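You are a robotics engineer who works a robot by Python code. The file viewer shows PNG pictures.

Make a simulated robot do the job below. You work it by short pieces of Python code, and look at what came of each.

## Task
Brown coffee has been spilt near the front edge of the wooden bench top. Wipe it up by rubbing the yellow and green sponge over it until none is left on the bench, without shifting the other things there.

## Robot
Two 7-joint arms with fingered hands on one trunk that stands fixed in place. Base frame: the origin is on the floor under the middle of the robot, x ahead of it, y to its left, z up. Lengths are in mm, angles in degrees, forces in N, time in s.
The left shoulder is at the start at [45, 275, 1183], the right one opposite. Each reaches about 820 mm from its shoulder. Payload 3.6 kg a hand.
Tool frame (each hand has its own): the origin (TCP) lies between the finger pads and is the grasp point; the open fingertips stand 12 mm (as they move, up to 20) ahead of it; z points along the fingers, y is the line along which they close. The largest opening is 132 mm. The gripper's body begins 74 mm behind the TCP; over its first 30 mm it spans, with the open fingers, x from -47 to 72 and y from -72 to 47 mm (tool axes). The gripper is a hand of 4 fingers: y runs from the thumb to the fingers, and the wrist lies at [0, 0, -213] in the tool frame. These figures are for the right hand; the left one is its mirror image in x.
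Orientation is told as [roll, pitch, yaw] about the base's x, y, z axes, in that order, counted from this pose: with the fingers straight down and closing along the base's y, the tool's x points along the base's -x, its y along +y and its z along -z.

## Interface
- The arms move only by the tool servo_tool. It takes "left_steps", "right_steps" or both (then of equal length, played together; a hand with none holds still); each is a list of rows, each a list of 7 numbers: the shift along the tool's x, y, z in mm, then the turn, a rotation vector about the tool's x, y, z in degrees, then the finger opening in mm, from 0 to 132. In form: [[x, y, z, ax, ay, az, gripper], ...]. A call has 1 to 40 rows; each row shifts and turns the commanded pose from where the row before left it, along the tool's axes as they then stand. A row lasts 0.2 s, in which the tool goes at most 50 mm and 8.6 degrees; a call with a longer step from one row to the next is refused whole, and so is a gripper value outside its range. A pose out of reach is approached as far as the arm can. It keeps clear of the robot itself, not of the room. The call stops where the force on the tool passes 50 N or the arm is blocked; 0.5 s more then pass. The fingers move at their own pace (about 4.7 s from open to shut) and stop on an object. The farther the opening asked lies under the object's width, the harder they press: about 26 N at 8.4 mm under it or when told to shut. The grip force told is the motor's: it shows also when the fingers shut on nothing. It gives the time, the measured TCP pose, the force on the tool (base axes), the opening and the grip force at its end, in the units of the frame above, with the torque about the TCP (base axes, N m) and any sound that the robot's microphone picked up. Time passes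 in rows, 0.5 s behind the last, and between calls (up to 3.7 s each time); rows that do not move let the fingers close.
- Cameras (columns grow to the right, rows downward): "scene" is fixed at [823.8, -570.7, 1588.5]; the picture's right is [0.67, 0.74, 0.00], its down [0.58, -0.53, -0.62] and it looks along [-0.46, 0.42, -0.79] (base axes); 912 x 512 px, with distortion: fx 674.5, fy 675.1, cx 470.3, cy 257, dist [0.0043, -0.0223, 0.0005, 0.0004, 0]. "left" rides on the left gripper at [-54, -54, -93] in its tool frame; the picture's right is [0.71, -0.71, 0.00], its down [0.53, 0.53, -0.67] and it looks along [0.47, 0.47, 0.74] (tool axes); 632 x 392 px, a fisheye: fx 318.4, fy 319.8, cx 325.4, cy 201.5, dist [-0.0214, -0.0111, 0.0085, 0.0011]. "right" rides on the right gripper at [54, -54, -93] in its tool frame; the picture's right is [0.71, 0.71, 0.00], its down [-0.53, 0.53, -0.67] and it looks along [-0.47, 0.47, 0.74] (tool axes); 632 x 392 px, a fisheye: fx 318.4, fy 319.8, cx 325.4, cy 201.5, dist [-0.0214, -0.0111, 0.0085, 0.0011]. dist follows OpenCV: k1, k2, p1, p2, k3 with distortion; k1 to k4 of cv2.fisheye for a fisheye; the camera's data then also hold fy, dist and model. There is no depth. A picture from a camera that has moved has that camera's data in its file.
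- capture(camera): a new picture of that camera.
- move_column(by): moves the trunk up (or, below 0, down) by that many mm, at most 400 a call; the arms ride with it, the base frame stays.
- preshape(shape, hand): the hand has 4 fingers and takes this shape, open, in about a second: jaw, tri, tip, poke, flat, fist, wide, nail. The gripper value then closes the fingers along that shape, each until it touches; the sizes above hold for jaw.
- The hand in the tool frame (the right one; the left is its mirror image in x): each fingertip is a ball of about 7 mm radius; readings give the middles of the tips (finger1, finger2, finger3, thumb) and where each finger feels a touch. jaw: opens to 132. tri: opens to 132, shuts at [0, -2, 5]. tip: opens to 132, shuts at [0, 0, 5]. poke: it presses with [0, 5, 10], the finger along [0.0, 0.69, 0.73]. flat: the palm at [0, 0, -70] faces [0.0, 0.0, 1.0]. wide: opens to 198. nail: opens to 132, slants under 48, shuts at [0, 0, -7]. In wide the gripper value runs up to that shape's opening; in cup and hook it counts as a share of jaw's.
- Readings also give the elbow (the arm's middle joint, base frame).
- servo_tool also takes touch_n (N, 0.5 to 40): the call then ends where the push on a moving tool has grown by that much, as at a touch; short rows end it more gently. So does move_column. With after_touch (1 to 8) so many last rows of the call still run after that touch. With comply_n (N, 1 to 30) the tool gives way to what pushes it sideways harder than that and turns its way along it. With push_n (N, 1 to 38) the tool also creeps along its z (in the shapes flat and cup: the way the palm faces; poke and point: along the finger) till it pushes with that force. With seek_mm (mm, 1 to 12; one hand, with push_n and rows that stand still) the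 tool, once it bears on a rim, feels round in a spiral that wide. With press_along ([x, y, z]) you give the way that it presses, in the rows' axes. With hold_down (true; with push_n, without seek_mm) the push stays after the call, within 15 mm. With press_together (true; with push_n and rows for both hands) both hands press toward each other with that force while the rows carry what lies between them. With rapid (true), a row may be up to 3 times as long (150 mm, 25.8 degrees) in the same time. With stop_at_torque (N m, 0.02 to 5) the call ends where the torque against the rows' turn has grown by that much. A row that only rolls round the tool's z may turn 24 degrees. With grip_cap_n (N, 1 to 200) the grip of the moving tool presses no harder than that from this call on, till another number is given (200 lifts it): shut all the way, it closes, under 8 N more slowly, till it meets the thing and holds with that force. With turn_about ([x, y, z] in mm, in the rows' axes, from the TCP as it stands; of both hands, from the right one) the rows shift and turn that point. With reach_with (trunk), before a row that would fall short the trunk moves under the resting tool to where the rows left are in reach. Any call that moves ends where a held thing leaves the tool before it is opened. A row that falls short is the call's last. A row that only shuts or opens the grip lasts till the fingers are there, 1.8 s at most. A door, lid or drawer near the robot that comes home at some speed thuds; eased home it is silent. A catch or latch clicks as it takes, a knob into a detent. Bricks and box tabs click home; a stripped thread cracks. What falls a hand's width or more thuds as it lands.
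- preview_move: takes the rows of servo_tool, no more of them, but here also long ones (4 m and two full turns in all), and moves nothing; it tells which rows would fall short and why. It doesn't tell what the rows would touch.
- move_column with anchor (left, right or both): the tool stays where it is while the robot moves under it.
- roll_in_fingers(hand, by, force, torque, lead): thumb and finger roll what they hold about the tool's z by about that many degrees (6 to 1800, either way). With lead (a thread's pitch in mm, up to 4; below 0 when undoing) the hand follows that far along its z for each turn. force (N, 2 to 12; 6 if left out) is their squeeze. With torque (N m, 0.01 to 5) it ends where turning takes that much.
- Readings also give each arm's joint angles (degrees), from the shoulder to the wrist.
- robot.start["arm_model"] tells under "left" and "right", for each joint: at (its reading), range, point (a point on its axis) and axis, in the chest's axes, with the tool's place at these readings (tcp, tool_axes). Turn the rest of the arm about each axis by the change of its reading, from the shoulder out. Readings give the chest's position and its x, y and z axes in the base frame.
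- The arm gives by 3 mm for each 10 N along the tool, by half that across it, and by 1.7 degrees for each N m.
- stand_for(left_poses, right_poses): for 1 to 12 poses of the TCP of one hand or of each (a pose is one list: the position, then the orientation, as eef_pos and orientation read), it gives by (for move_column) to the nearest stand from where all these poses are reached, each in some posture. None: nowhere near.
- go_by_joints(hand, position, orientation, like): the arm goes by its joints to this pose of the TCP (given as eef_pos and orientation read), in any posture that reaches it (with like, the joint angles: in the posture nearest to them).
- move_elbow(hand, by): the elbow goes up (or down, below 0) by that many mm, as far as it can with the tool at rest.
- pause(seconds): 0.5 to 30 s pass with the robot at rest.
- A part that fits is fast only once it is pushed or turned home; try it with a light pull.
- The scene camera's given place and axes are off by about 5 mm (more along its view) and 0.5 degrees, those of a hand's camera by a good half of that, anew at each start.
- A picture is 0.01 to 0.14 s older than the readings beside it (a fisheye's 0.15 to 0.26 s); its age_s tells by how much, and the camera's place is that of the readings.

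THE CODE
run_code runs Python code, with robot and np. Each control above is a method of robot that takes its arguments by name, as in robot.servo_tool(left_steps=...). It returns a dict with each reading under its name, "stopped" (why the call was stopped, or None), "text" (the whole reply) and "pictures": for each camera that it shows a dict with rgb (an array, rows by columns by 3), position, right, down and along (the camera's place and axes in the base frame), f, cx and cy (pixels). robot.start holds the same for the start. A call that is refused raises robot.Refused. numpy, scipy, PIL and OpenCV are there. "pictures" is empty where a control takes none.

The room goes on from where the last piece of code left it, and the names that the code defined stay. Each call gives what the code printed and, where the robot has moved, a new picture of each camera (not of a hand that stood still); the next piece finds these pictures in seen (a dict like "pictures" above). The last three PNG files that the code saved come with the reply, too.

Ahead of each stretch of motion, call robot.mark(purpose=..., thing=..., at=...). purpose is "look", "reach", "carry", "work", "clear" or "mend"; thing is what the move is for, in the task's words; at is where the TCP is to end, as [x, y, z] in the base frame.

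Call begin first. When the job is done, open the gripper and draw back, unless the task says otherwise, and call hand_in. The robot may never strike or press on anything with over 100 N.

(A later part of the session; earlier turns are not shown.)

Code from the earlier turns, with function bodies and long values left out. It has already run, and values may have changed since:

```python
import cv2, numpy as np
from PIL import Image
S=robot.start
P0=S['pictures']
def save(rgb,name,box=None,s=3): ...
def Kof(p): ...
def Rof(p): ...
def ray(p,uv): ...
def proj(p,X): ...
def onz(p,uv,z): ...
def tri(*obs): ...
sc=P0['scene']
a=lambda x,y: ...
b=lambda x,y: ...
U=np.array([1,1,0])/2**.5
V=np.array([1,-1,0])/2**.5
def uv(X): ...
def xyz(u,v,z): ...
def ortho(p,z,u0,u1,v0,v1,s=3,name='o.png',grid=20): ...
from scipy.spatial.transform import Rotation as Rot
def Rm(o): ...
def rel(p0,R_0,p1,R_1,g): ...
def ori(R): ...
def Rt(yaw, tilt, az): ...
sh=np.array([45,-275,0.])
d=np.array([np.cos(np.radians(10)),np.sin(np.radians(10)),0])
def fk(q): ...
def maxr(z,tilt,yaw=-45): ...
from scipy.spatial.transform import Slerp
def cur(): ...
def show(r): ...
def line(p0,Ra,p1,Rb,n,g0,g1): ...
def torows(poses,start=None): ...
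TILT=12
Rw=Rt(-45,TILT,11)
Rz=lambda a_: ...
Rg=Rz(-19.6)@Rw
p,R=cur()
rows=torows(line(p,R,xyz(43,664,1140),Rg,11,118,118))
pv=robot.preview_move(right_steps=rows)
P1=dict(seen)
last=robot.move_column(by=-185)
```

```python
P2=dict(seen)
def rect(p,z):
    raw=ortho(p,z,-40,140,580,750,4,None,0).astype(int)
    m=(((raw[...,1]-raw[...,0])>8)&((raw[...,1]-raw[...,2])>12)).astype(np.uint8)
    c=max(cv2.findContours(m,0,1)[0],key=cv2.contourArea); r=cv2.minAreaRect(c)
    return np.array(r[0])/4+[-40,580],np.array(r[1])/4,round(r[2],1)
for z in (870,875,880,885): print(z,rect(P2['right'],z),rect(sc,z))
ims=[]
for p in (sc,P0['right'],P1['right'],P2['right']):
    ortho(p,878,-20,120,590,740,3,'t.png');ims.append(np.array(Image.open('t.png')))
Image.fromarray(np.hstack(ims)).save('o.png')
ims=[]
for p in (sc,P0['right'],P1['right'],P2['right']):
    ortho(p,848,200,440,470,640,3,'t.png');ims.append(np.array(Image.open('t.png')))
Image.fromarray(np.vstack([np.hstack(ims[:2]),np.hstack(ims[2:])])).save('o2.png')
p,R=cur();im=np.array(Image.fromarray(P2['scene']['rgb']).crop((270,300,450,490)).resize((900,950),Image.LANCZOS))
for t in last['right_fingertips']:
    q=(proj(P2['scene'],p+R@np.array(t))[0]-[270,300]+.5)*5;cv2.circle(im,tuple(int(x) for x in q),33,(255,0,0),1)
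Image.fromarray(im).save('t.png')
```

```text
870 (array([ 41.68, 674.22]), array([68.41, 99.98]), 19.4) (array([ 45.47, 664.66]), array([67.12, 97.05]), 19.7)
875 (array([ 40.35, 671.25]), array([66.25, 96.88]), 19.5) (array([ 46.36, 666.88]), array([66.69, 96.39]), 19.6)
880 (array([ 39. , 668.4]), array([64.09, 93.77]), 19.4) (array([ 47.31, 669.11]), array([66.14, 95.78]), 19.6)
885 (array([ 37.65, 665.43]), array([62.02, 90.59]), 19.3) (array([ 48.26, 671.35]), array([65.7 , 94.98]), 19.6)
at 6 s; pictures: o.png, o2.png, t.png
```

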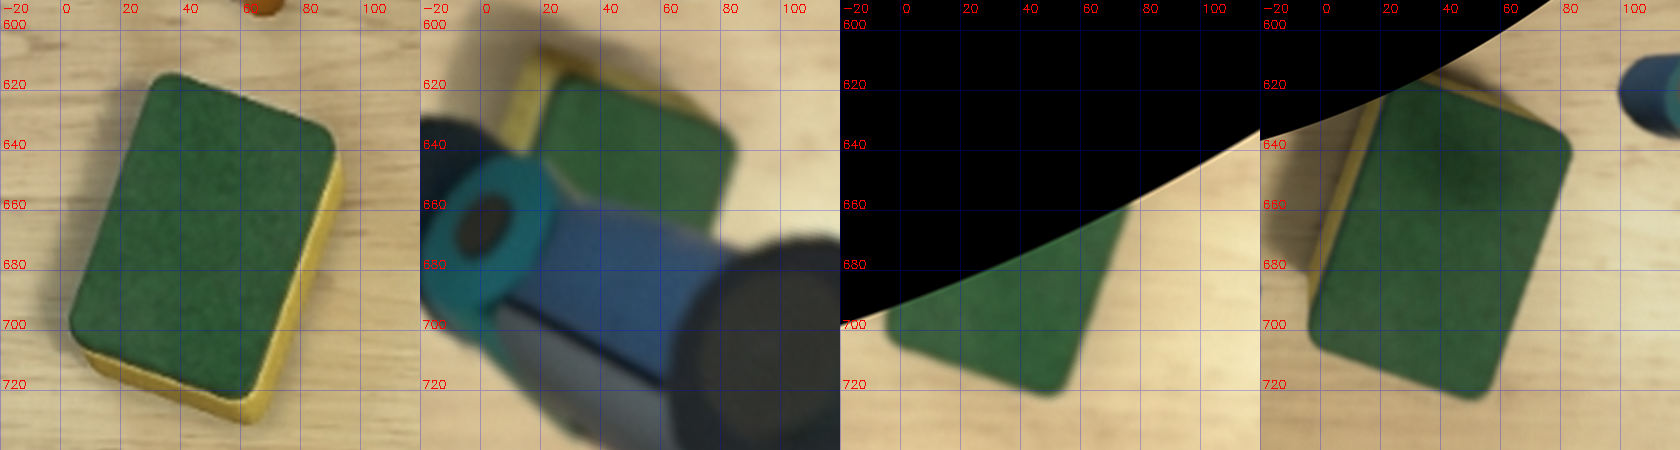

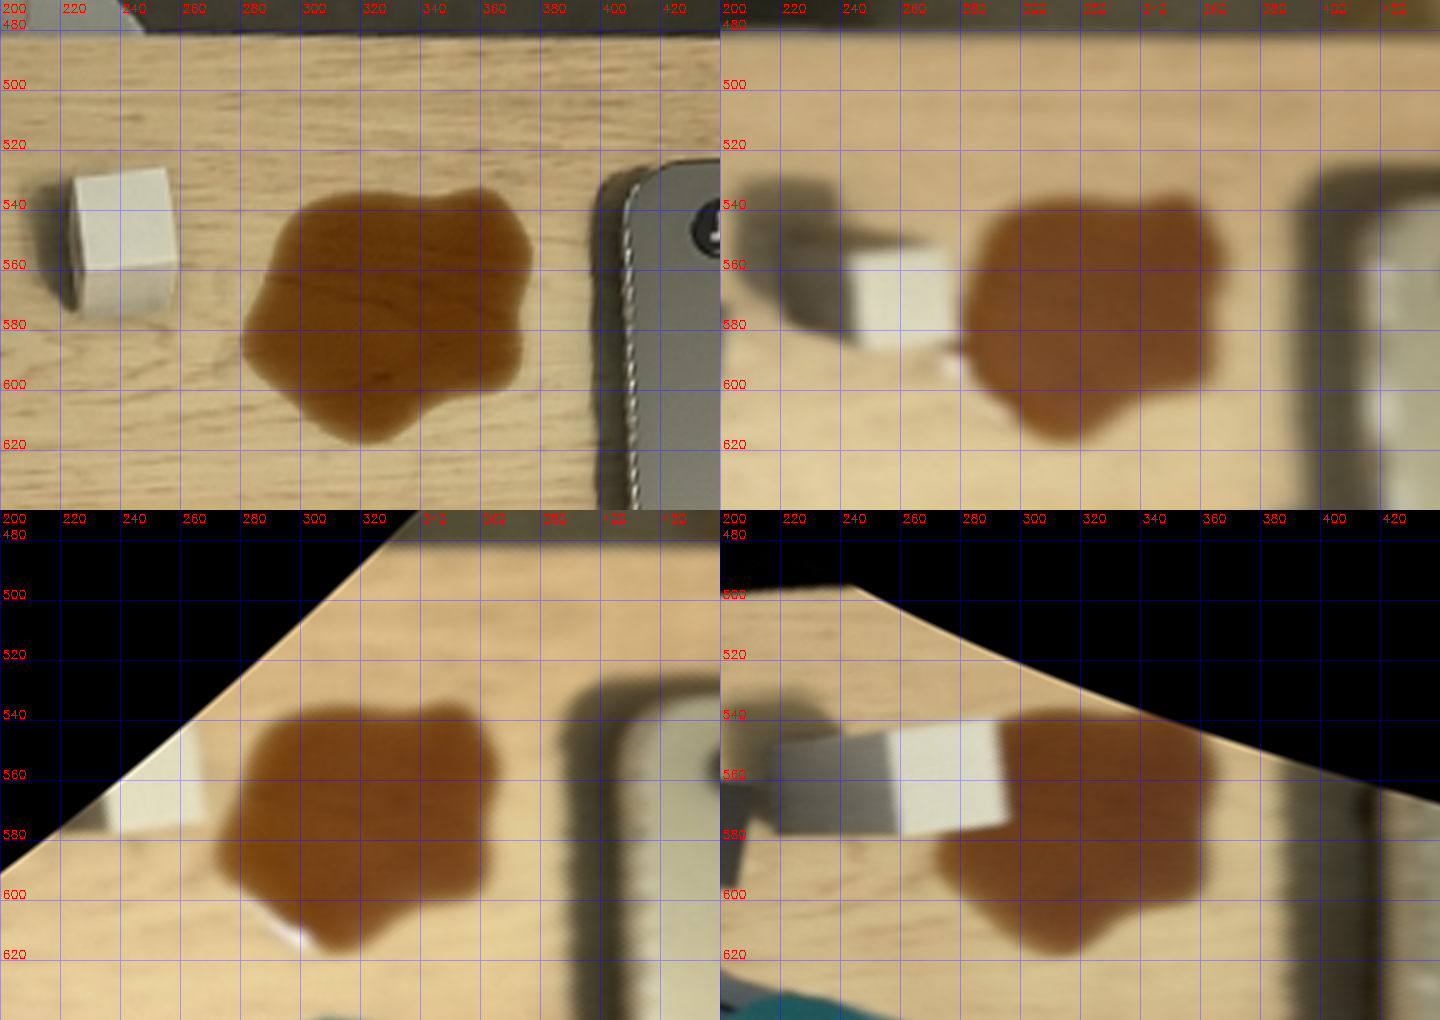

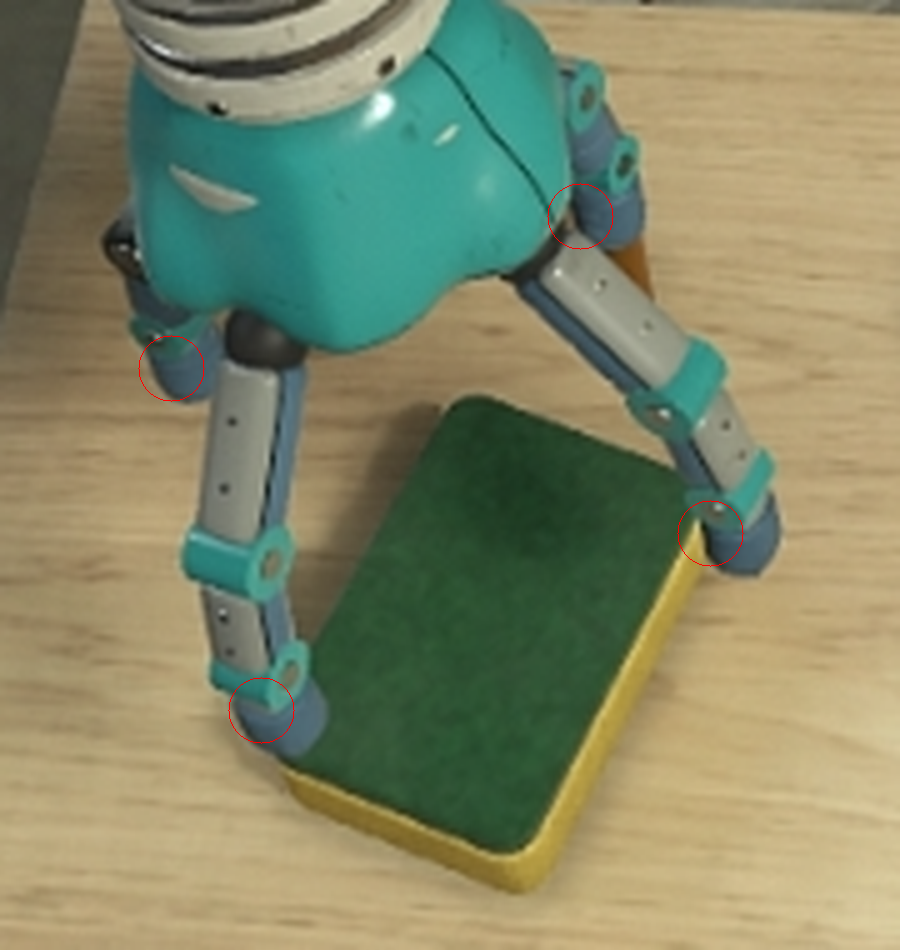

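```python
from scipy.optimize import least_squares
from scipy.ndimage import map_coordinates, gaussian_filter
def edgepts(p,z,c,rmin,rmax,fn,n=90):
    img=gaussian_filter(fn(p['rgb'].astype(float)),.6);out=[]
    for th in np.linspace(0,2*np.pi,n,endpoint=False):
        r0=rmin(th);rs=np.arange(r0,rmax(th),.2)
        X=np.array([xyz(c[0]+r*np.cos(th),c[1]+r*np.sin(th),z) for r in rs]);q=proj(p,X)
        H,W=img.shape
        if q[:,0].min()<1 or q[:,1].min()<1 or q[:,0].max()>W-2 or q[:,1].max()>H-2: continue
        v=map_coordinates(img,[q[:,1],q[:,0]],order=1)
        g=np.gradient(gaussian_filter(v,3));i=g.argmax()
        if v[-1]-v[0]>50 and 5<i<len(rs)-5: out.append((th,rs[i],q[i]))
    return out
def sdf(q,c,hx,hy,ang,rr):
    a_=np.radians(ang);e1=np.array([np.cos(a_),np.sin(a_)]);e2=np.array([-e1[1],e1[0]])
    dd=np.stack([np.abs((q-c)@e1)-hx+rr,np.abs((q-c)@e2)-hy+rr],-1)
    return np.linalg.norm(np.maximum(dd,0),axis=-1)+np.minimum(dd.max(-1),0)-rr
def rsp(th):
    rs=np.arange(20,70,.2);return rs[np.abs(sdf(np.stack([rs*np.cos(th),rs*np.sin(th)],1),np.zeros(2),32.5,47.5,19.5,8)).argmin()]
G=lambda im:im[...,1];Rr=lambda im:im[...,0]
e=edgepts(sc,848,(331,572),lambda t:25,lambda t:60,G)
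ths=np.array([x[0] for x in e]);rr=np.array([x[1] for x in e]);rs_=lambda t:np.interp(t,ths,rr,period=2*np.pi)
views=[sc,P0['right'],P1['right'],P2['right']]
SP=[np.array([x[2] for x in edgepts(p,848,c,lambda t:rs_(t)-7,lambda t:rs_(t)+7,G) if i in(0,2) or not (2.3<x[0]<4.3)]) for i,(p,c) in enumerate(zip(views,[(331,572),(323,573),(321,573),(320,573)]))]
SG=[np.array([x[2] for x in edgepts(p,878,c,lambda t:rsp(t)-4,lambda t:rsp(t)+4,Rr)]) for p,c in zip(views,[(47,668),(41,668),(38.5,668),(39.5,669.5)])]
print([len(x) for x in SP],[len(x) for x in SG])
def adj(p,x):
    q=dict(p);R=Rof(p);q['position']=p['position']+R@x[:3];R2=R@Rot.from_rotvec(x[3:6],degrees=True).as_matrix();q['right'],q['down'],q['along']=R2.T;return q
def back(p,px,z):
    pt=px.reshape(-1,1,2).astype(float)
    n=cv2.fisheye.undistortPoints(pt,Kof(p),np.array(p['dist']).reshape(4,1)) if p['model']=='fisheye' else cv2.undistortPoints(pt,Kof(p),np.array(p['dist']))
    dd=np.c_[n.reshape(-1,2),np.ones(len(px))]@Rof(p).T;X=p['position']+dd*((z-p['position'][2])/dd[:,2])[:,None];return np.stack([X@U,X@V],1)
p,R=cur();tips=np.array([p+R@np.array(t) for t in last['right_fingertips']])
tpx=np.array([(613,220),(746,541),(292,723),(186,372)])/5-.5+[270,300]
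def Fb(t): return np.stack([np.ones_like(t)]+[f(k*t) for k in range(1,10) for f in (np.cos,np.sin)],1)
def res(x):
    vs=[adj(views[0],x[:6])]+[adj(v,x[6:12]) for v in views[1:]];o=[]
    q=np.vstack([back(v,s,x[12]) for v,s in zip(vs,SP)])-[322,573];t=np.arctan2(q[:,1],q[:,0]);r=np.hypot(*q.T)
    r=r+np.concatenate([np.full(len(s),b_) for s,b_ in zip(SP,x[20:24])])
    co=np.linalg.lstsq(Fb(t),r,rcond=None)[0];o.append((Fb(t)@co-r)/1.5);res.co=co
    for v,s,b_ in zip(vs,SG,x[24:28]): o.append((sdf(back(v,s,x[13]),x[14:16],*x[16:20])+b_)/1.5)
    o.append((proj(vs[0],tips)-tpx).ravel()/1.5)
    o.append(x[:12]/np.array([4,4,7,.4,.4,.4,2,2,3,.25,.25,.25]));o.append(x[20:]/.3)
    return np.concatenate(o)
x0=np.r_[np.zeros(12),848,878,40,669,32.5,47.5,19.5,8,np.zeros(8)]
f=least_squares(res,x0,loss='soft_l1');print(f.x,f.cost);print(np.sqrt(np.diag(np.linalg.inv(f.jac.T@f.jac))))
XS,XH=f.x[:6],f.x[6:12];res(f.x);t=np.linspace(0,2*np.pi,180);SPILL=np.stack([np.cos(t),np.sin(t)],1)*(Fb(t)@res.co)[:,None]+[322,573]
print(SPILL.min(0),SPILL.max(0))
sca=adj(sc,XS)
for n,qs,z in [('white',[(853,199),(938,196),(950,268),(863,274)],f.x[12]+30),('peg',[(230,164),(387,202)],f.x[12]+55),('scale',[(1366,245),(1410,500),(1462,800)],f.x[12]+19)]:
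    print(n,[uv(onz(sca,a(*q),z)) for q in qs])
```

```text
[90, 61, 90, 41] [90, 35, 39, 79]
[ -3.35  -1.98   1.06  -0.09  -0.21   0.16   0.92  -1.95  -0.6   -0.2
   0.11   0.12 846.89 877.45  40.31 667.38  32.91  48.16  19.43   8.98
  -0.63   0.31   0.29  -0.18  -0.18  -0.28   0.45   0.12] 38.47610698278898
[3.87 3.34 2.69 0.26 0.27 0.24 0.76 1.74 1.33 0.11 0.15 0.12 2.1  1.71
 0.58 0.7  0.29 0.33 0.37 1.   0.36 0.35 0.33 0.31 0.27 0.31 0.4  0.27]
[274.6 533.5] [369.2  616.51]
white [array([215.64, 546.34]), array([245.43, 543.71]), array([248.93, 572.36]), array([219.09, 576.12])]
peg [array([  1.04, 557.74]), array([ 56.69, 570.29])]
scale [array([395.94, 549.87]), array([397.58, 645.2 ]), array([399.37, 741.41])]
at 6 s; pictures: none, as the robot has not moved
```

```python
ZB=847
Rg=Rz(-19.5)@Rw
PG=xyz(39.7,667.3,871.5)
p,R=cur()
mid=xyz(39.7,667.3,905)
poses=[(p+(mid-p)*s,Rg,110) for s in (.2,.6,1)]+[(xyz(39.7,667.3,z),Rg,110) for z in (890,880,874,871.5)]
robot.mark(purpose='reach',thing='yellow and green sponge',at=[float(x) for x in PG])
last=robot.servo_tool(right_steps=torows(poses));show(last)
```

```text
stopped None t 7.8
  eef_pos [498.5, -444.2, 872.4]
  orientation [9.9, -7.3, -64.9]
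  wrist_force [0.0, -1.4, 3.3]
  ft_torque [-0.09, 0.19, 0.04]
  gripper_width 106.2
  grasp_force 0.0
  fingertips [[60.9, 0.0, 6.0], [0.0, 61.5, 4.7], [-60.2, 0.1, 4.4], [0.2, -60.8, 4.9]]
  joint angles [60.7, 82.9, -32.0, 100.1, 86.4, -97.7, 5.0]
  elbow [207.5, -559.8, 999.3]
  uv [ 38.4  666.59] tips [[59.7, 610.8, 858.8], [96.4, 686.8, 878.3], [18.7, 723.5, 875.8], [-17.7, 648.1, 857.2]]
  right_touch [None, None, None, [3.7, -65.9, 10.4]]
  right joints allow a turn about the tool's z of [170.0, -170.0]
at 8 s; pictures: scene, right
```

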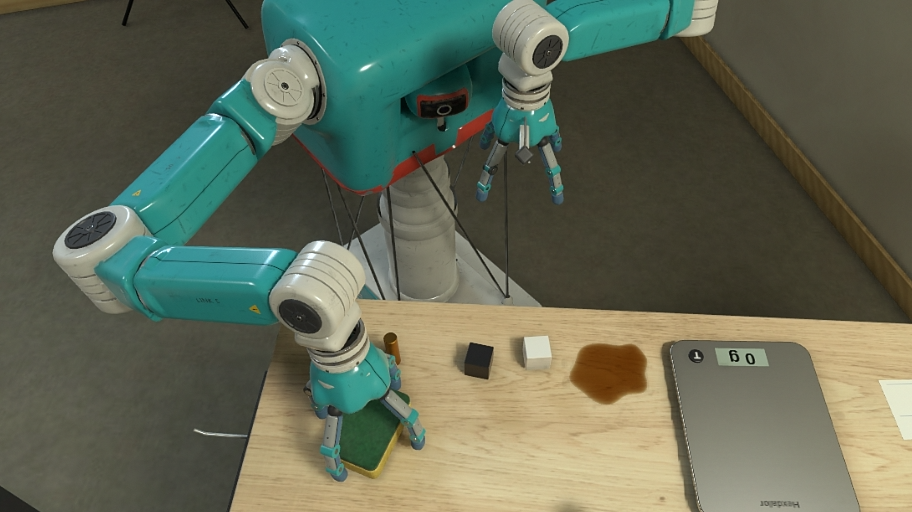

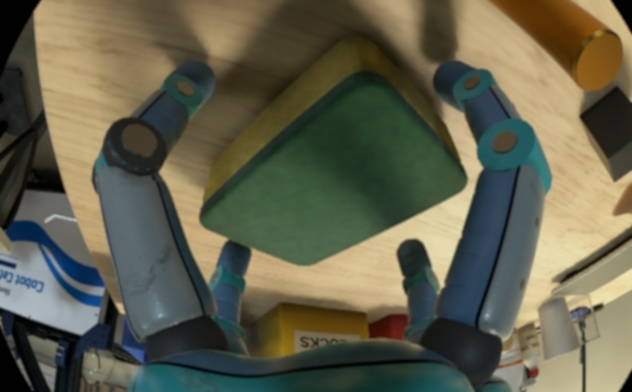

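```python
P3=dict(seen);p,R=cur();print(p+R@np.array(last['right_touch'][3]))
ZB=850
s3=np.array([x[2] for x in edgepts(adj(P3['right'],XH),878,(40.3,667.5),lambda t:rsp(t)-4,lambda t:rsp(t)+4,Rr) if -0.5<((x[0]+1)%(2*np.pi)-1)<2.4]);print(len(s3))
def res2(x):
    return np.r_[res(x),(x[12]-850)/.3,sdf(back(adj(P3['right'],x[6:12]),s3,x[13]),x[14:16],*x[16:20])/1.0]
f2=least_squares(res2,f.x,loss='soft_l1');print(f2.x,f2.cost)
XS,XH=f2.x[:6],f2.x[6:12];res(f2.x);SPILL=np.stack([np.cos(t),np.sin(t)],1)*(Fb(t)@res.co)[:,None]+[322,573]
print(SPILL.min(0),SPILL.max(0))
sca=adj(sc,XS)
for n,qs,z in [('white',[(853,199),(938,196),(950,268),(863,274)],880),('peg',[(230,164),(387,202)],905),('scale',[(1366,245),(1410,500),(1462,800)],869)]:
    print(n,[uv(onz(sca,a(*q),z)) for q in qs])
```

```text
[ 440.94 -470.14  850.53]
38
[ -3.23  -2.17  -2.61  -0.02  -0.15   0.36   0.51  -0.19  -1.89  -0.3
   0.01   0.37 849.92 879.74  40.36 667.69  33.12  48.15  19.68   8.9
  -0.68   0.38   0.21  -0.15  -0.14  -0.18   0.36   0.18] 47.217648343977515
[275.28 535.17] [369.88 618.05]
white [array([216.38, 547.65]), array([246.18, 545.14]), array([249.58, 573.83]), array([219.73, 577.47])]
peg [array([  1.6 , 558.17]), array([ 57.27, 570.96])]
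scale [array([396.65, 551.93]), array([397.93, 647.32]), array([399.36, 743.57])]
at 8 s; pictures: none, as the robot has not moved
```

```python
PG=xyz(39.7,667.0,873.3)
robot.mark(purpose='reach',thing='yellow and green sponge',at=[float(x) for x in PG])
rows=torows([(PG,Rg,100),(PG,Rg,50),(PG,Rg,50),(PG,Rg,50)],start=(xyz(39.7,667.3,871.5),Rg))
last=robot.servo_tool(right_steps=rows,grip_cap_n=20);show(last)
```

```text
stopped None t 10.4
  eef_pos [499.4, -444.2, 872.2]
  orientation [10.0, -7.1, -64.9]
  wrist_force [-0.4, 0.7, 1.5]
  ft_torque [-0.01, -0.02, -0.03]
  gripper_width 46.5
  grasp_force 1.2
  fingertips [[29.7, -0.8, 7.9], [-0.2, 20.0, 6.2], [-30.4, 0.0, 7.9], [0.5, -38.4, 5.6]]
  joint angles [60.5, 83.1, -31.9, 100.3, 86.6, -97.6, 5.1]
  elbow [204.0, -561.7, 995.8]
  uv [ 39.03 667.23] tips [[49.3, 640.6, 860.7], [58.4, 674.8, 869.6], [29.7, 697.0, 868.2], [4.0, 655.6, 860.0]]
  left_mean force [0.08, 0.28, -0.03]
  right_mean force [-0.28, 0.37, 0.77]
  right joints allow a turn about the tool's z of [170.0, -170.0]
at 10 s; pictures: scene, right
```

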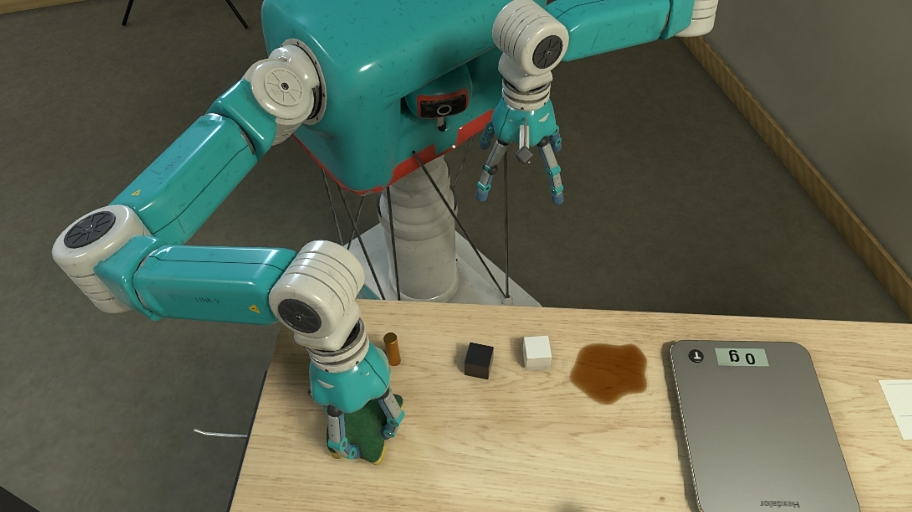

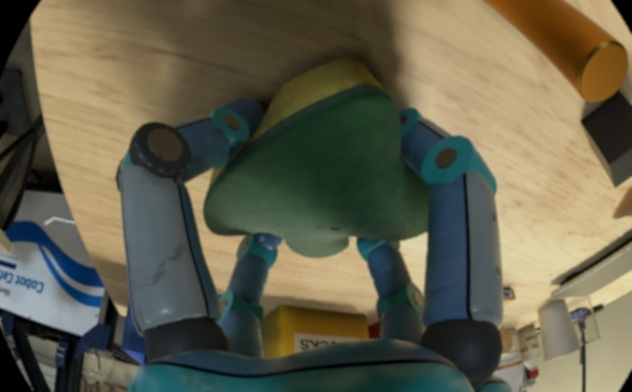

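```python
P4=dict(seen)
save(P4['scene']['rgb'],'a.png',(290,360,440,490),7)
save(P4['right']['rgb'],'b.png',(130,30,500,300),3.5)
print(last['text'])
for q in [(340,560,873),(345,580,873),(345,595,873),(320,600,873),(310,630,873),(320,570,920),(320,570,940)]:
    print(q,robot.preview_move(right_steps=torows([(xyz(40,667,935),Rg,50),(xyz(200,620,935),Rw,50),(xyz(*q),Rw,50)]))['text'].split('\n')[0])
```

```text
time_s: 10.4
left_eef_pos: [349.5, -62.1, 912.8]
left_orientation: [0.0, 0.2, 0.0]
left_wrist_force: [-0.9, -0.2, 0.5]
left_mean force: [0.08, 0.28, -0.03]
left_ft_torque: [0.03, 0.0, 0.0]
left_gripper_width: 132.1
left_grasp_force: 0.0
left_shape: jaw
left_fingertips: [[-72.8, -0.4, 4.1], [0.0, 72.6, 5.0], [72.8, -0.5, 4.9], [0.0, -73.6, 5.2]]
left_joint angles: [112.0, 19.4, -62.9, 93.1, -75.5, 99.0, 9.9]
left_elbow: [368.9, 221.6, 1074.7]
right_eef_pos: [499.4, -444.2, 872.2]
right_orientation: [10.0, -7.1, -64.9]
right_wrist_force: [-0.4, 0.7, 1.5]
right_mean force: [-0.28, 0.37, 0.77]
right_ft_torque: [-0.01, -0.02, -0.03]
right_gripper_width: 46.5
right_grasp_force: 1.2
right_shape: jaw
right_fingertips: [[29.7, -0.8, 7.9], [-0.2, 20.0, 6.2], [-30.4, 0.0, 7.9], [0.5, -38.4, 5.6]]
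right_joint angles: [60.5, 83.1, -31.9, 100.3, 86.6, -97.6, 5.1]
right_elbow: [204.0, -561.7, 995.8]
right joints allow a turn about the tool's z of: [170.0, -170.0]
trunk travel left (down, up): [-251.0, 425.0]
chest position: [28.8, 0.2, 973.0]
chest axes: [[0.9905, 0.0, -0.1374], [0.0, 1.0, -0.0001], [0.1374, 0.0001, 0.9905]]
(340, 560, 873) every row is in reach
(345, 580, 873) every row is in reach
(345, 595, 873) every row is in reach
(320, 600, 873) every row is in reach
(310, 630, 873) every row is in reach
(320, 570, 920) every row is in reach
(320, 570, 940) every row is in reach
at 11 s; pictures: scene, a.png, b.png
```

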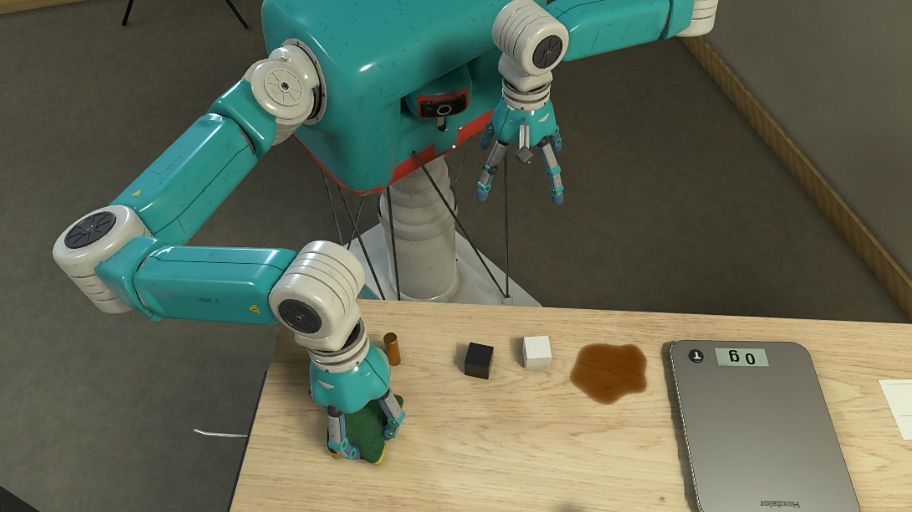

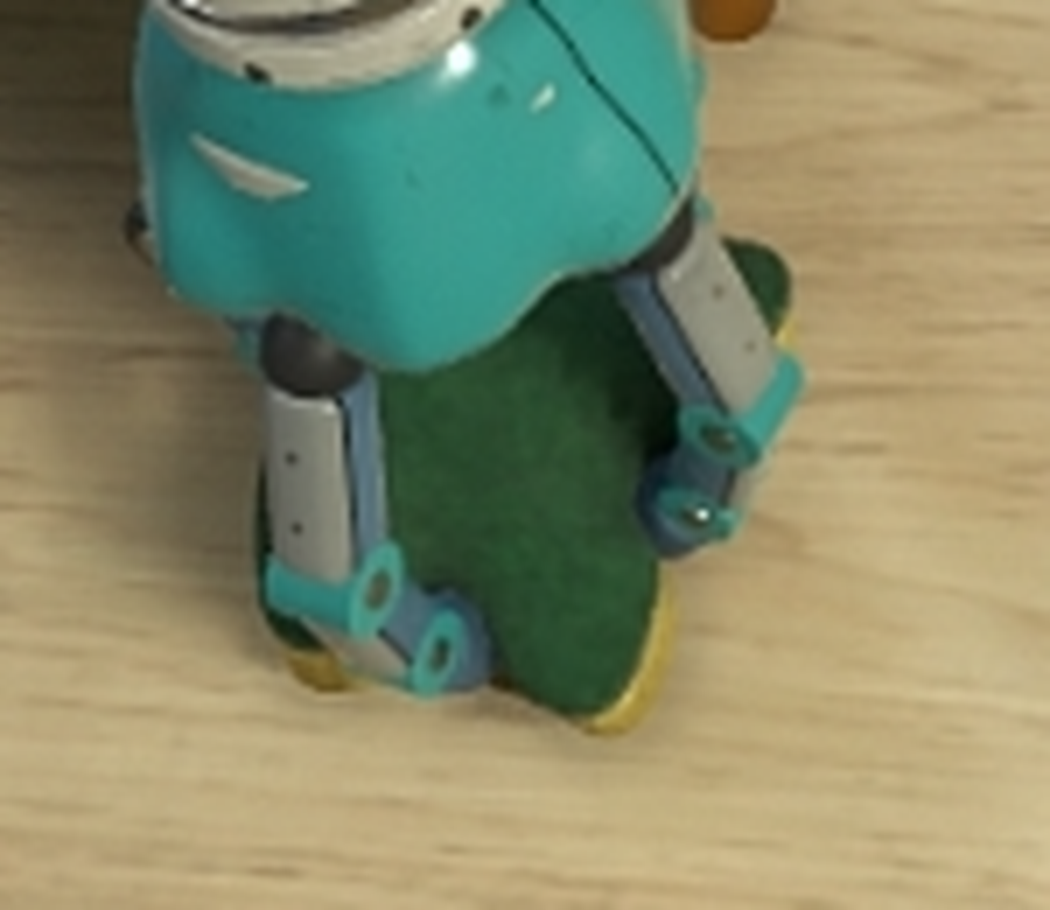

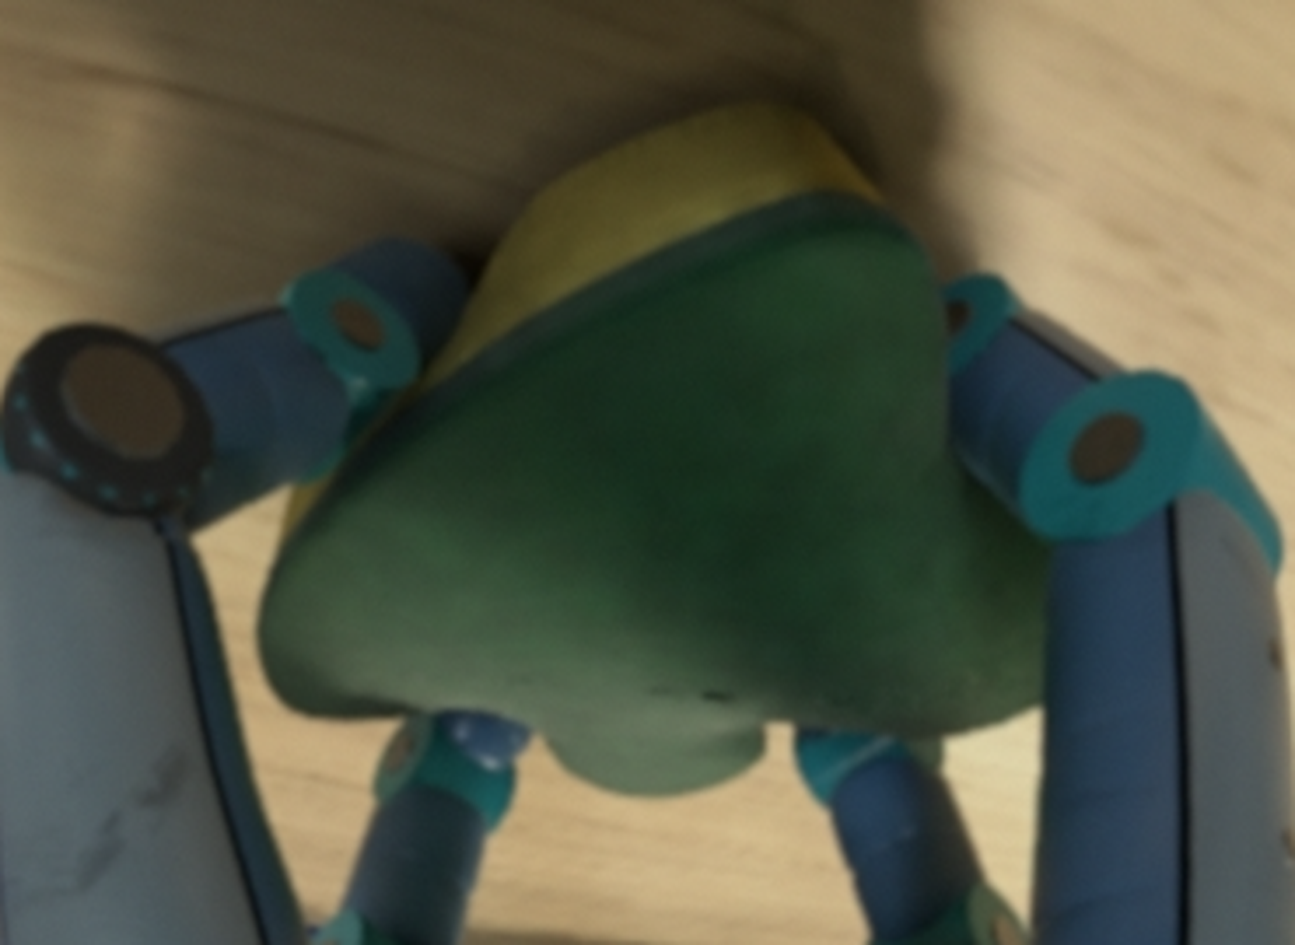

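```python
def Rmix(Ra,Rb,s): return Slerp([0,1],Rot.from_matrix([Ra,Rb]))(s).as_matrix()
GR=50
poses=[(xyz(39,667.2,878),Rg,GR),(xyz(39.5,667.2,890),Rg,GR),(xyz(43,667.2,905),Rg,GR),(xyz(52,667,918),Rmix(Rg,Rw,.05),GR),(xyz(68,666,927),Rmix(Rg,Rw,.12),GR),(xyz(85,665,931),Rmix(Rg,Rw,.2),GR)]
robot.mark(purpose='carry',thing='yellow and green sponge',at=[float(x) for x in poses[-1][0]])
last=robot.servo_tool(right_steps=torows(poses));show(last)
```

```text
stopped None t 12.3
  eef_pos [531.2, -408.9, 932.5]
  orientation [10.0, -6.5, -61.2]
  wrist_force [-0.1, 0.4, 0.6]
  ft_torque [-0.03, -0.02, -0.01]
  gripper_width 46.0
  grasp_force 0.5
  fingertips [[30.3, 0.9, 7.8], [-0.2, 21.5, 7.4], [-32.8, 0.5, 7.9], [-0.7, -40.5, 6.4]]
  joint angles [78.0, 76.6, -40.3, 90.7, 88.0, -104.3, 2.2]
  elbow [255.1, -530.3, 1020.9]
  uv [ 86.48 664.75] tips [[96.8, 637.3, 921.6], [107.9, 671.6, 929.0], [78.9, 697.4, 928.6], [48.6, 656.1, 919.3]]
  right joints allow a turn about the tool's z of [170.0, -170.0]
at 12 s; pictures: scene, right
```

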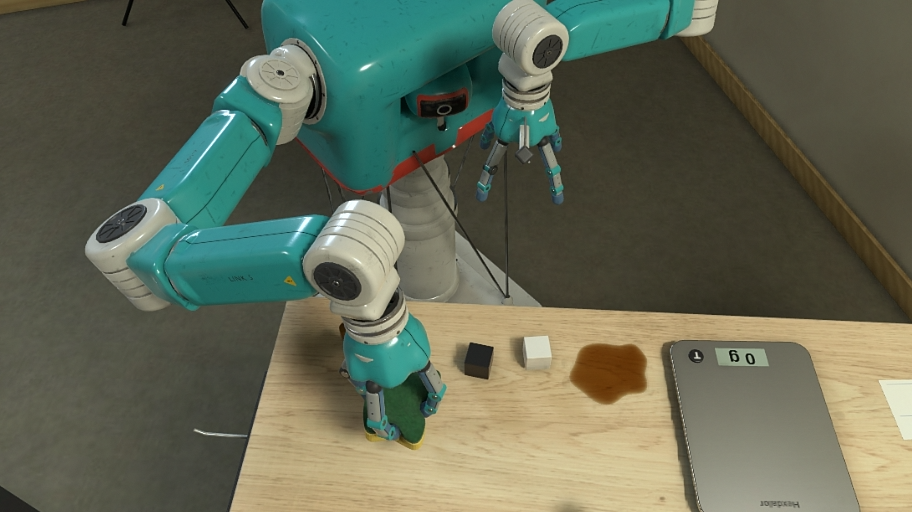

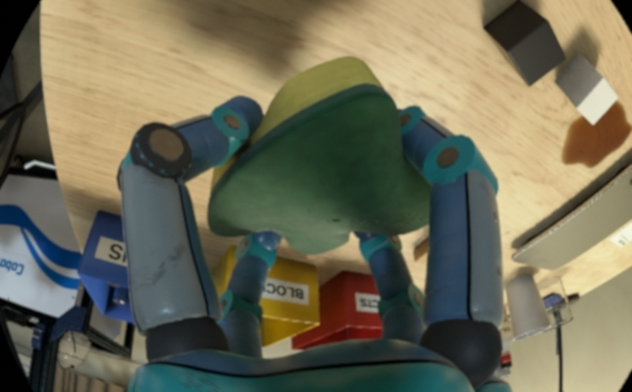

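```python
P5=dict(seen);p,R=cur();h=adj(P5['right'],XH)
def toolray(px):
    o,dd=ray(h,px);return R.T@(o-p),R.T@dd
for n,px,ax,val in [('thumb knuckle',(160,149),0,8),('thumb 2',(231,121),0,7),('f1 knuckle',(449,158),1,-8),('f1 2',(406,119),1,-7)]:
    o,dd=toolray(px);X=o+dd*(val-o[ax])/dd[ax];X[ax]=0;print(n,X,uv(Rw@X),(Rw@X)[2])
wp=[(102,664,932,.28),(132,661,932,.42),(168,657,932,.58),(204,651,931,.73),(240,643,929,.86),(272,632,926,.95),(298,619,921,1),(315,606,914,1),(323,597,906,1),(325,594,900,1)]
poses=[(xyz(u,v,z),Rmix(Rg,Rw,s),GR) for u,v,z,s in wp]
rows=torows(poses);pv=robot.preview_move(right_steps=rows);print(pv['text'])
if pv['text'].startswith('every'):
    robot.mark(purpose='carry',thing='yellow and green sponge',at=[float(x) for x in poses[-1][0]])
    last=robot.servo_tool(right_steps=rows);show(last)
```

```text
thumb knuckle [  0.   -57.47 -42.99] [-64.02  -4.42] 32.14694248792077
thumb 2 [  0.   -45.52 -15.18] [-47.45  -1.3 ] 7.00555843711241
f1 knuckle [ 47.67   0.   -37.74] [ -6.02 -51.73] 31.376930608728788
f1 2 [41.52  0.   -9.72] [ -1.26 -42.37] 4.6841571708246255
every row is in reach
right fingertips at the last pose, as now bent (base frame): [[631.0, -170.0, 888.0], [666.0, -176.0, 896.0], [674.0, -214.0, 895.0], [623.0, -219.0, 886.0]]
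stopped None t 15.2
  eef_pos [650.3, -192.3, 898.6]
  orientation [10.0, -6.3, -45.9]
  wrist_force [-1.0, -0.7, -0.2]
  ft_torque [-0.03, -0.07, 0.03]
  gripper_width 46.0
  grasp_force 0.8
  fingertips [[30.3, 0.9, 7.8], [-0.2, 21.5, 7.4], [-32.8, 0.5, 7.9], [-0.7, -40.5, 6.4]]
  joint angles [94.4, 37.3, -50.3, 57.7, 74.2, -99.6, -7.6]
  elbow [375.9, -345.3, 1014.4]
  uv [323.85 595.81] tips [[326.6, 566.6, 887.8], [346.3, 596.7, 895.1], [325.2, 629.3, 894.6], [285.1, 597.4, 885.4]]
  right joints allow a turn about the tool's z of [180.0, -160.0]
at 15 s; pictures: scene, right
```

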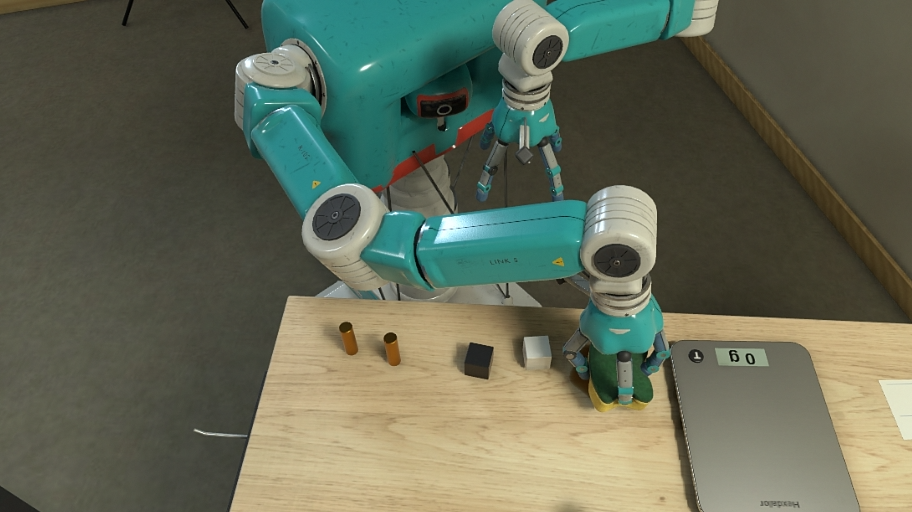

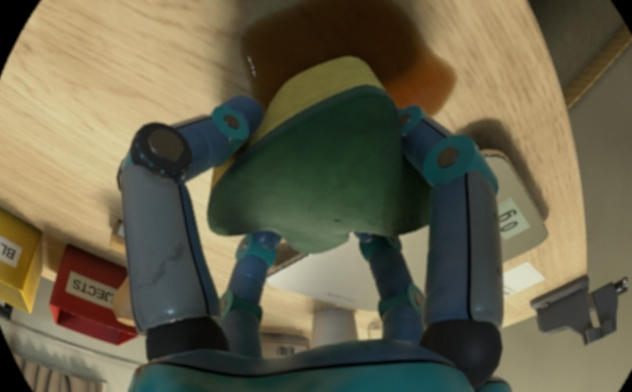

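```python
P6=dict(seen)
poses=[(xyz(324,594,z),Rw,GR) for z in (893,888,883,879,876,874,872.5,871,870,869,868)]
robot.mark(purpose='work',thing='spilt coffee',at=[float(x) for x in xyz(324,594,871)])
last=robot.servo_tool(right_steps=torows(poses),touch_n=3);show(last)
```

```text
stopped stopped in row 11 (right hand): the force on the tool changed by as much as was asked; the commanded pose now lies on the row's line, as far along as the tool got t 18.3
  eef_pos [648.9, -189.9, 871.3]
  orientation [9.9, -7.0, -45.5]
  wrist_force [0.1, -1.3, 1.2]
  ft_torque [-0.01, -0.07, -0.02]
  gripper_width 45.7
  grasp_force 0.3
  fingertips [[30.3, 0.9, 7.8], [-0.2, 21.5, 7.4], [-32.8, 0.5, 7.9], [-0.7, -40.5, 6.4]]
  joint angles [92.3, 38.3, -52.9, 60.9, 74.9, -96.5, -6.2]
  elbow [374.1, -354.6, 1001.1]
  uv [324.56 593.12] tips [[327.0, 564.0, 860.1], [347.0, 594.0, 867.8], [326.1, 626.6, 867.7], [285.7, 595.1, 858.2]]
  right joints allow a turn about the tool's z of [180.0, -160.0]
  stopped in row 11 (right hand) the force on the tool changed by as much as was asked; the commanded pose now lies on the row's line, as far along as the tool got
at 18 s; pictures: scene, right
```

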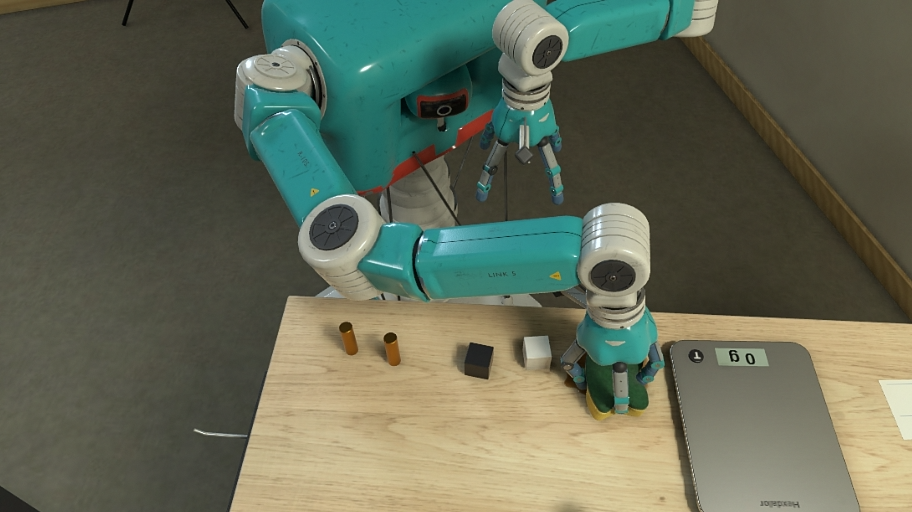

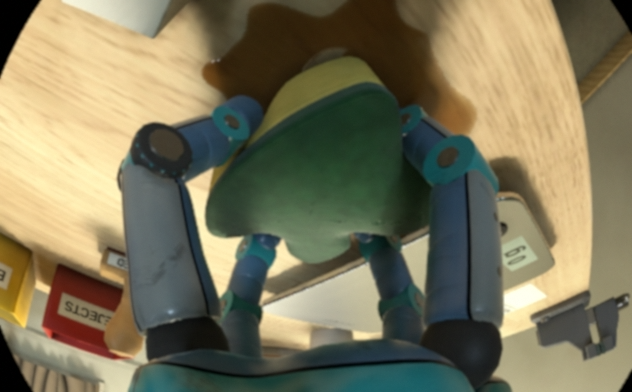

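```python
P7=dict(seen)
def top(P,name='o.png'):
    ims=[]
    for p_ in (adj(P['scene'],XS),adj(P['right'],XH)):
        ortho(p_,850,210,430,470,680,3.5,'t_.png');im=np.array(Image.open('t_.png'))
        cv2.polylines(im,[((SPILL-[210,470])*3.5).astype(np.int32)],True,(255,0,255),1);ims.append(im)
    import os;os.remove('t_.png')
    Image.fromarray(np.hstack(ims)).save(name)
top(P7)
save(P7['scene']['rgb'],'a.png',(520,320,700,440),7)
```

```text
at 18 s; pictures: o.png, a.png
```

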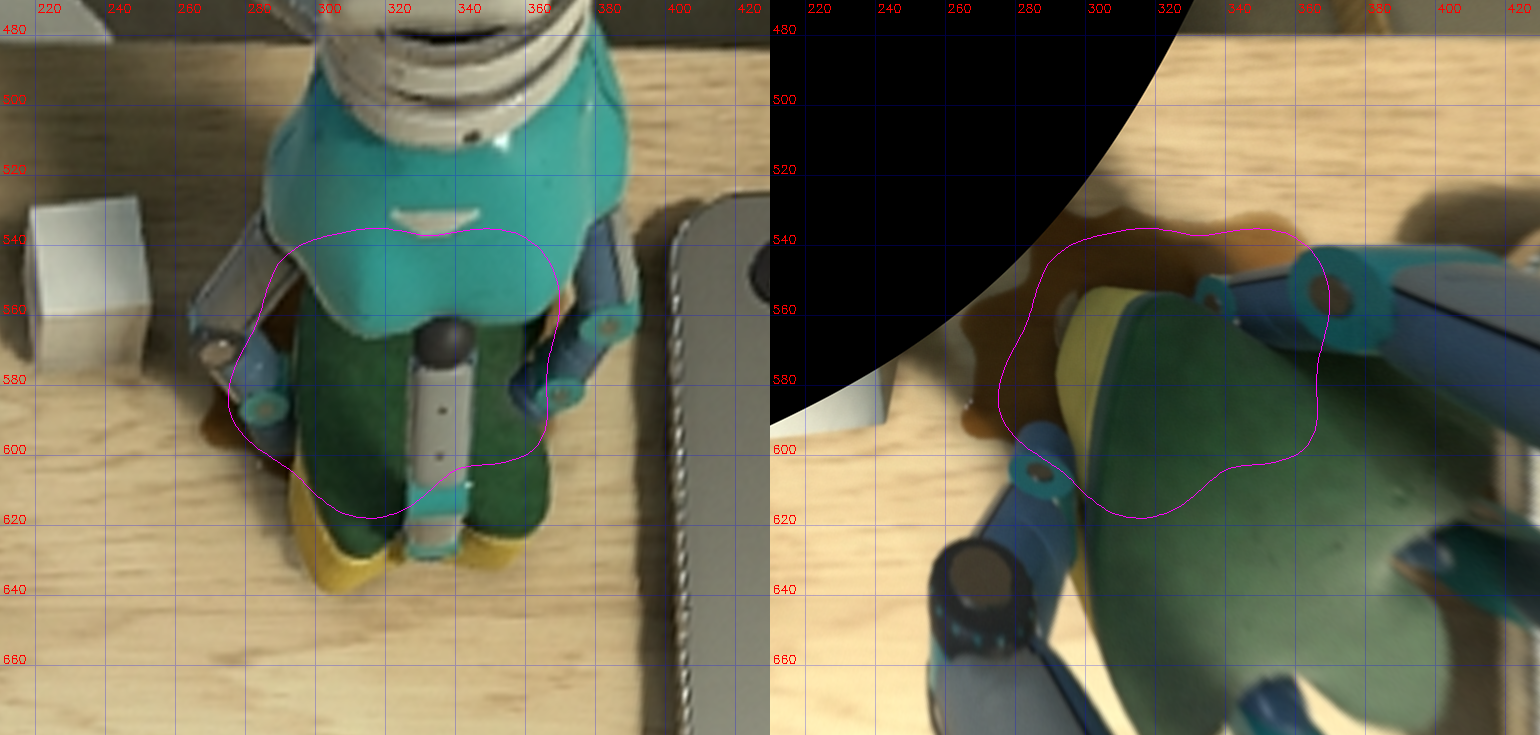

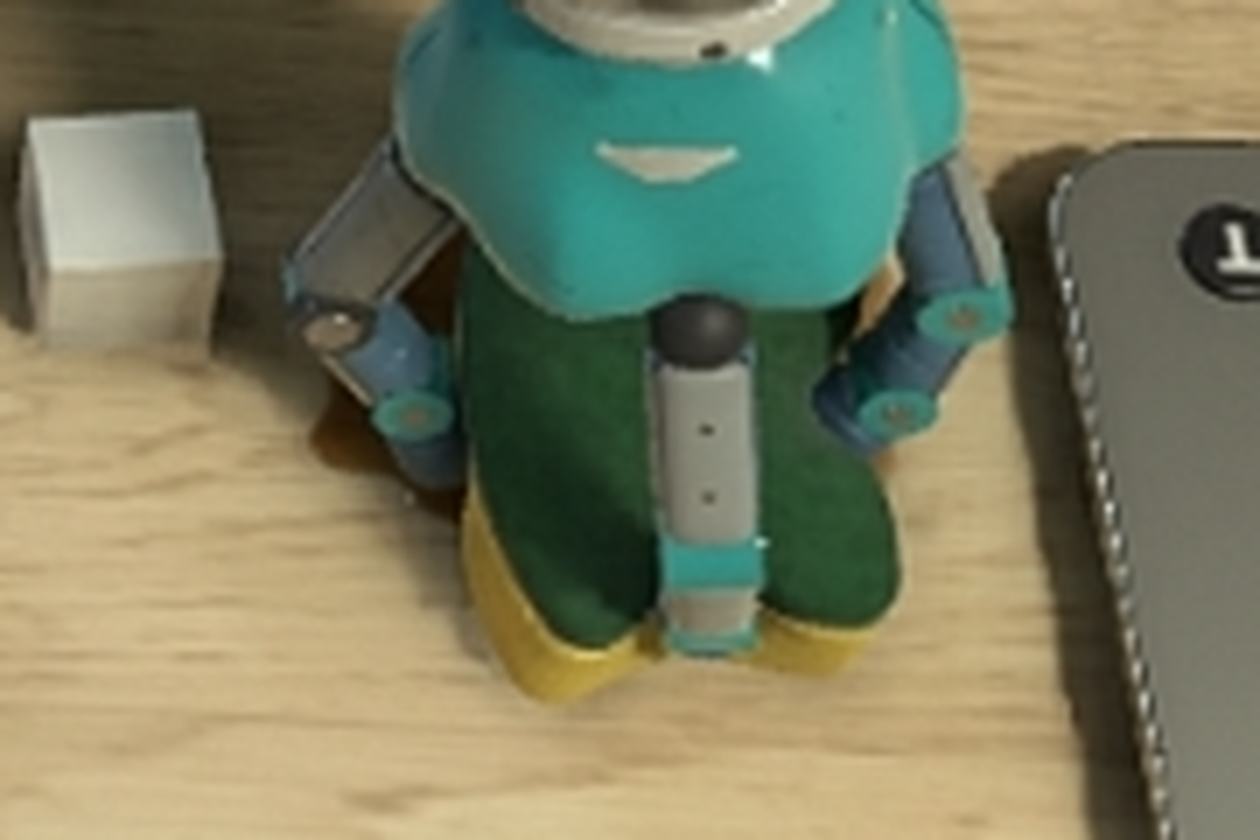

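```python
last=robot.pause(seconds=3);show(last)
def grab(): return {c:robot.capture(camera=c)['pictures'][c] for c in ('scene','right')}
P8=grab();top(P8)
save(P8['right']['rgb'],'b.png',(130,0,530,300),3)
```

```text
stopped None t 21.3
  eef_pos [648.9, -190.0, 871.3]
  orientation [9.9, -7.0, -45.5]
  wrist_force [-0.6, 0.2, 1.7]
  ft_torque [-0.01, -0.01, -0.01]
  gripper_width 45.7
  grasp_force 0.4
  fingertips [[30.3, 0.9, 7.8], [-0.2, 21.5, 7.4], [-32.8, 0.5, 7.9], [-0.7, -40.5, 6.4]]
  joint angles [92.3, 38.3, -52.9, 60.9, 74.9, -96.5, -6.2]
  elbow [374.1, -354.6, 1001.1]
  uv [324.49 593.19] tips [[327.0, 564.1, 860.1], [346.9, 594.0, 867.8], [326.0, 626.7, 867.7], [285.7, 595.2, 858.2]]
  left_mean force [0.04, -0.08, 0.12]
  right_mean force [-0.56, -0.19, 2.06]
at 21 s; pictures: scene, o.png, b.png
```

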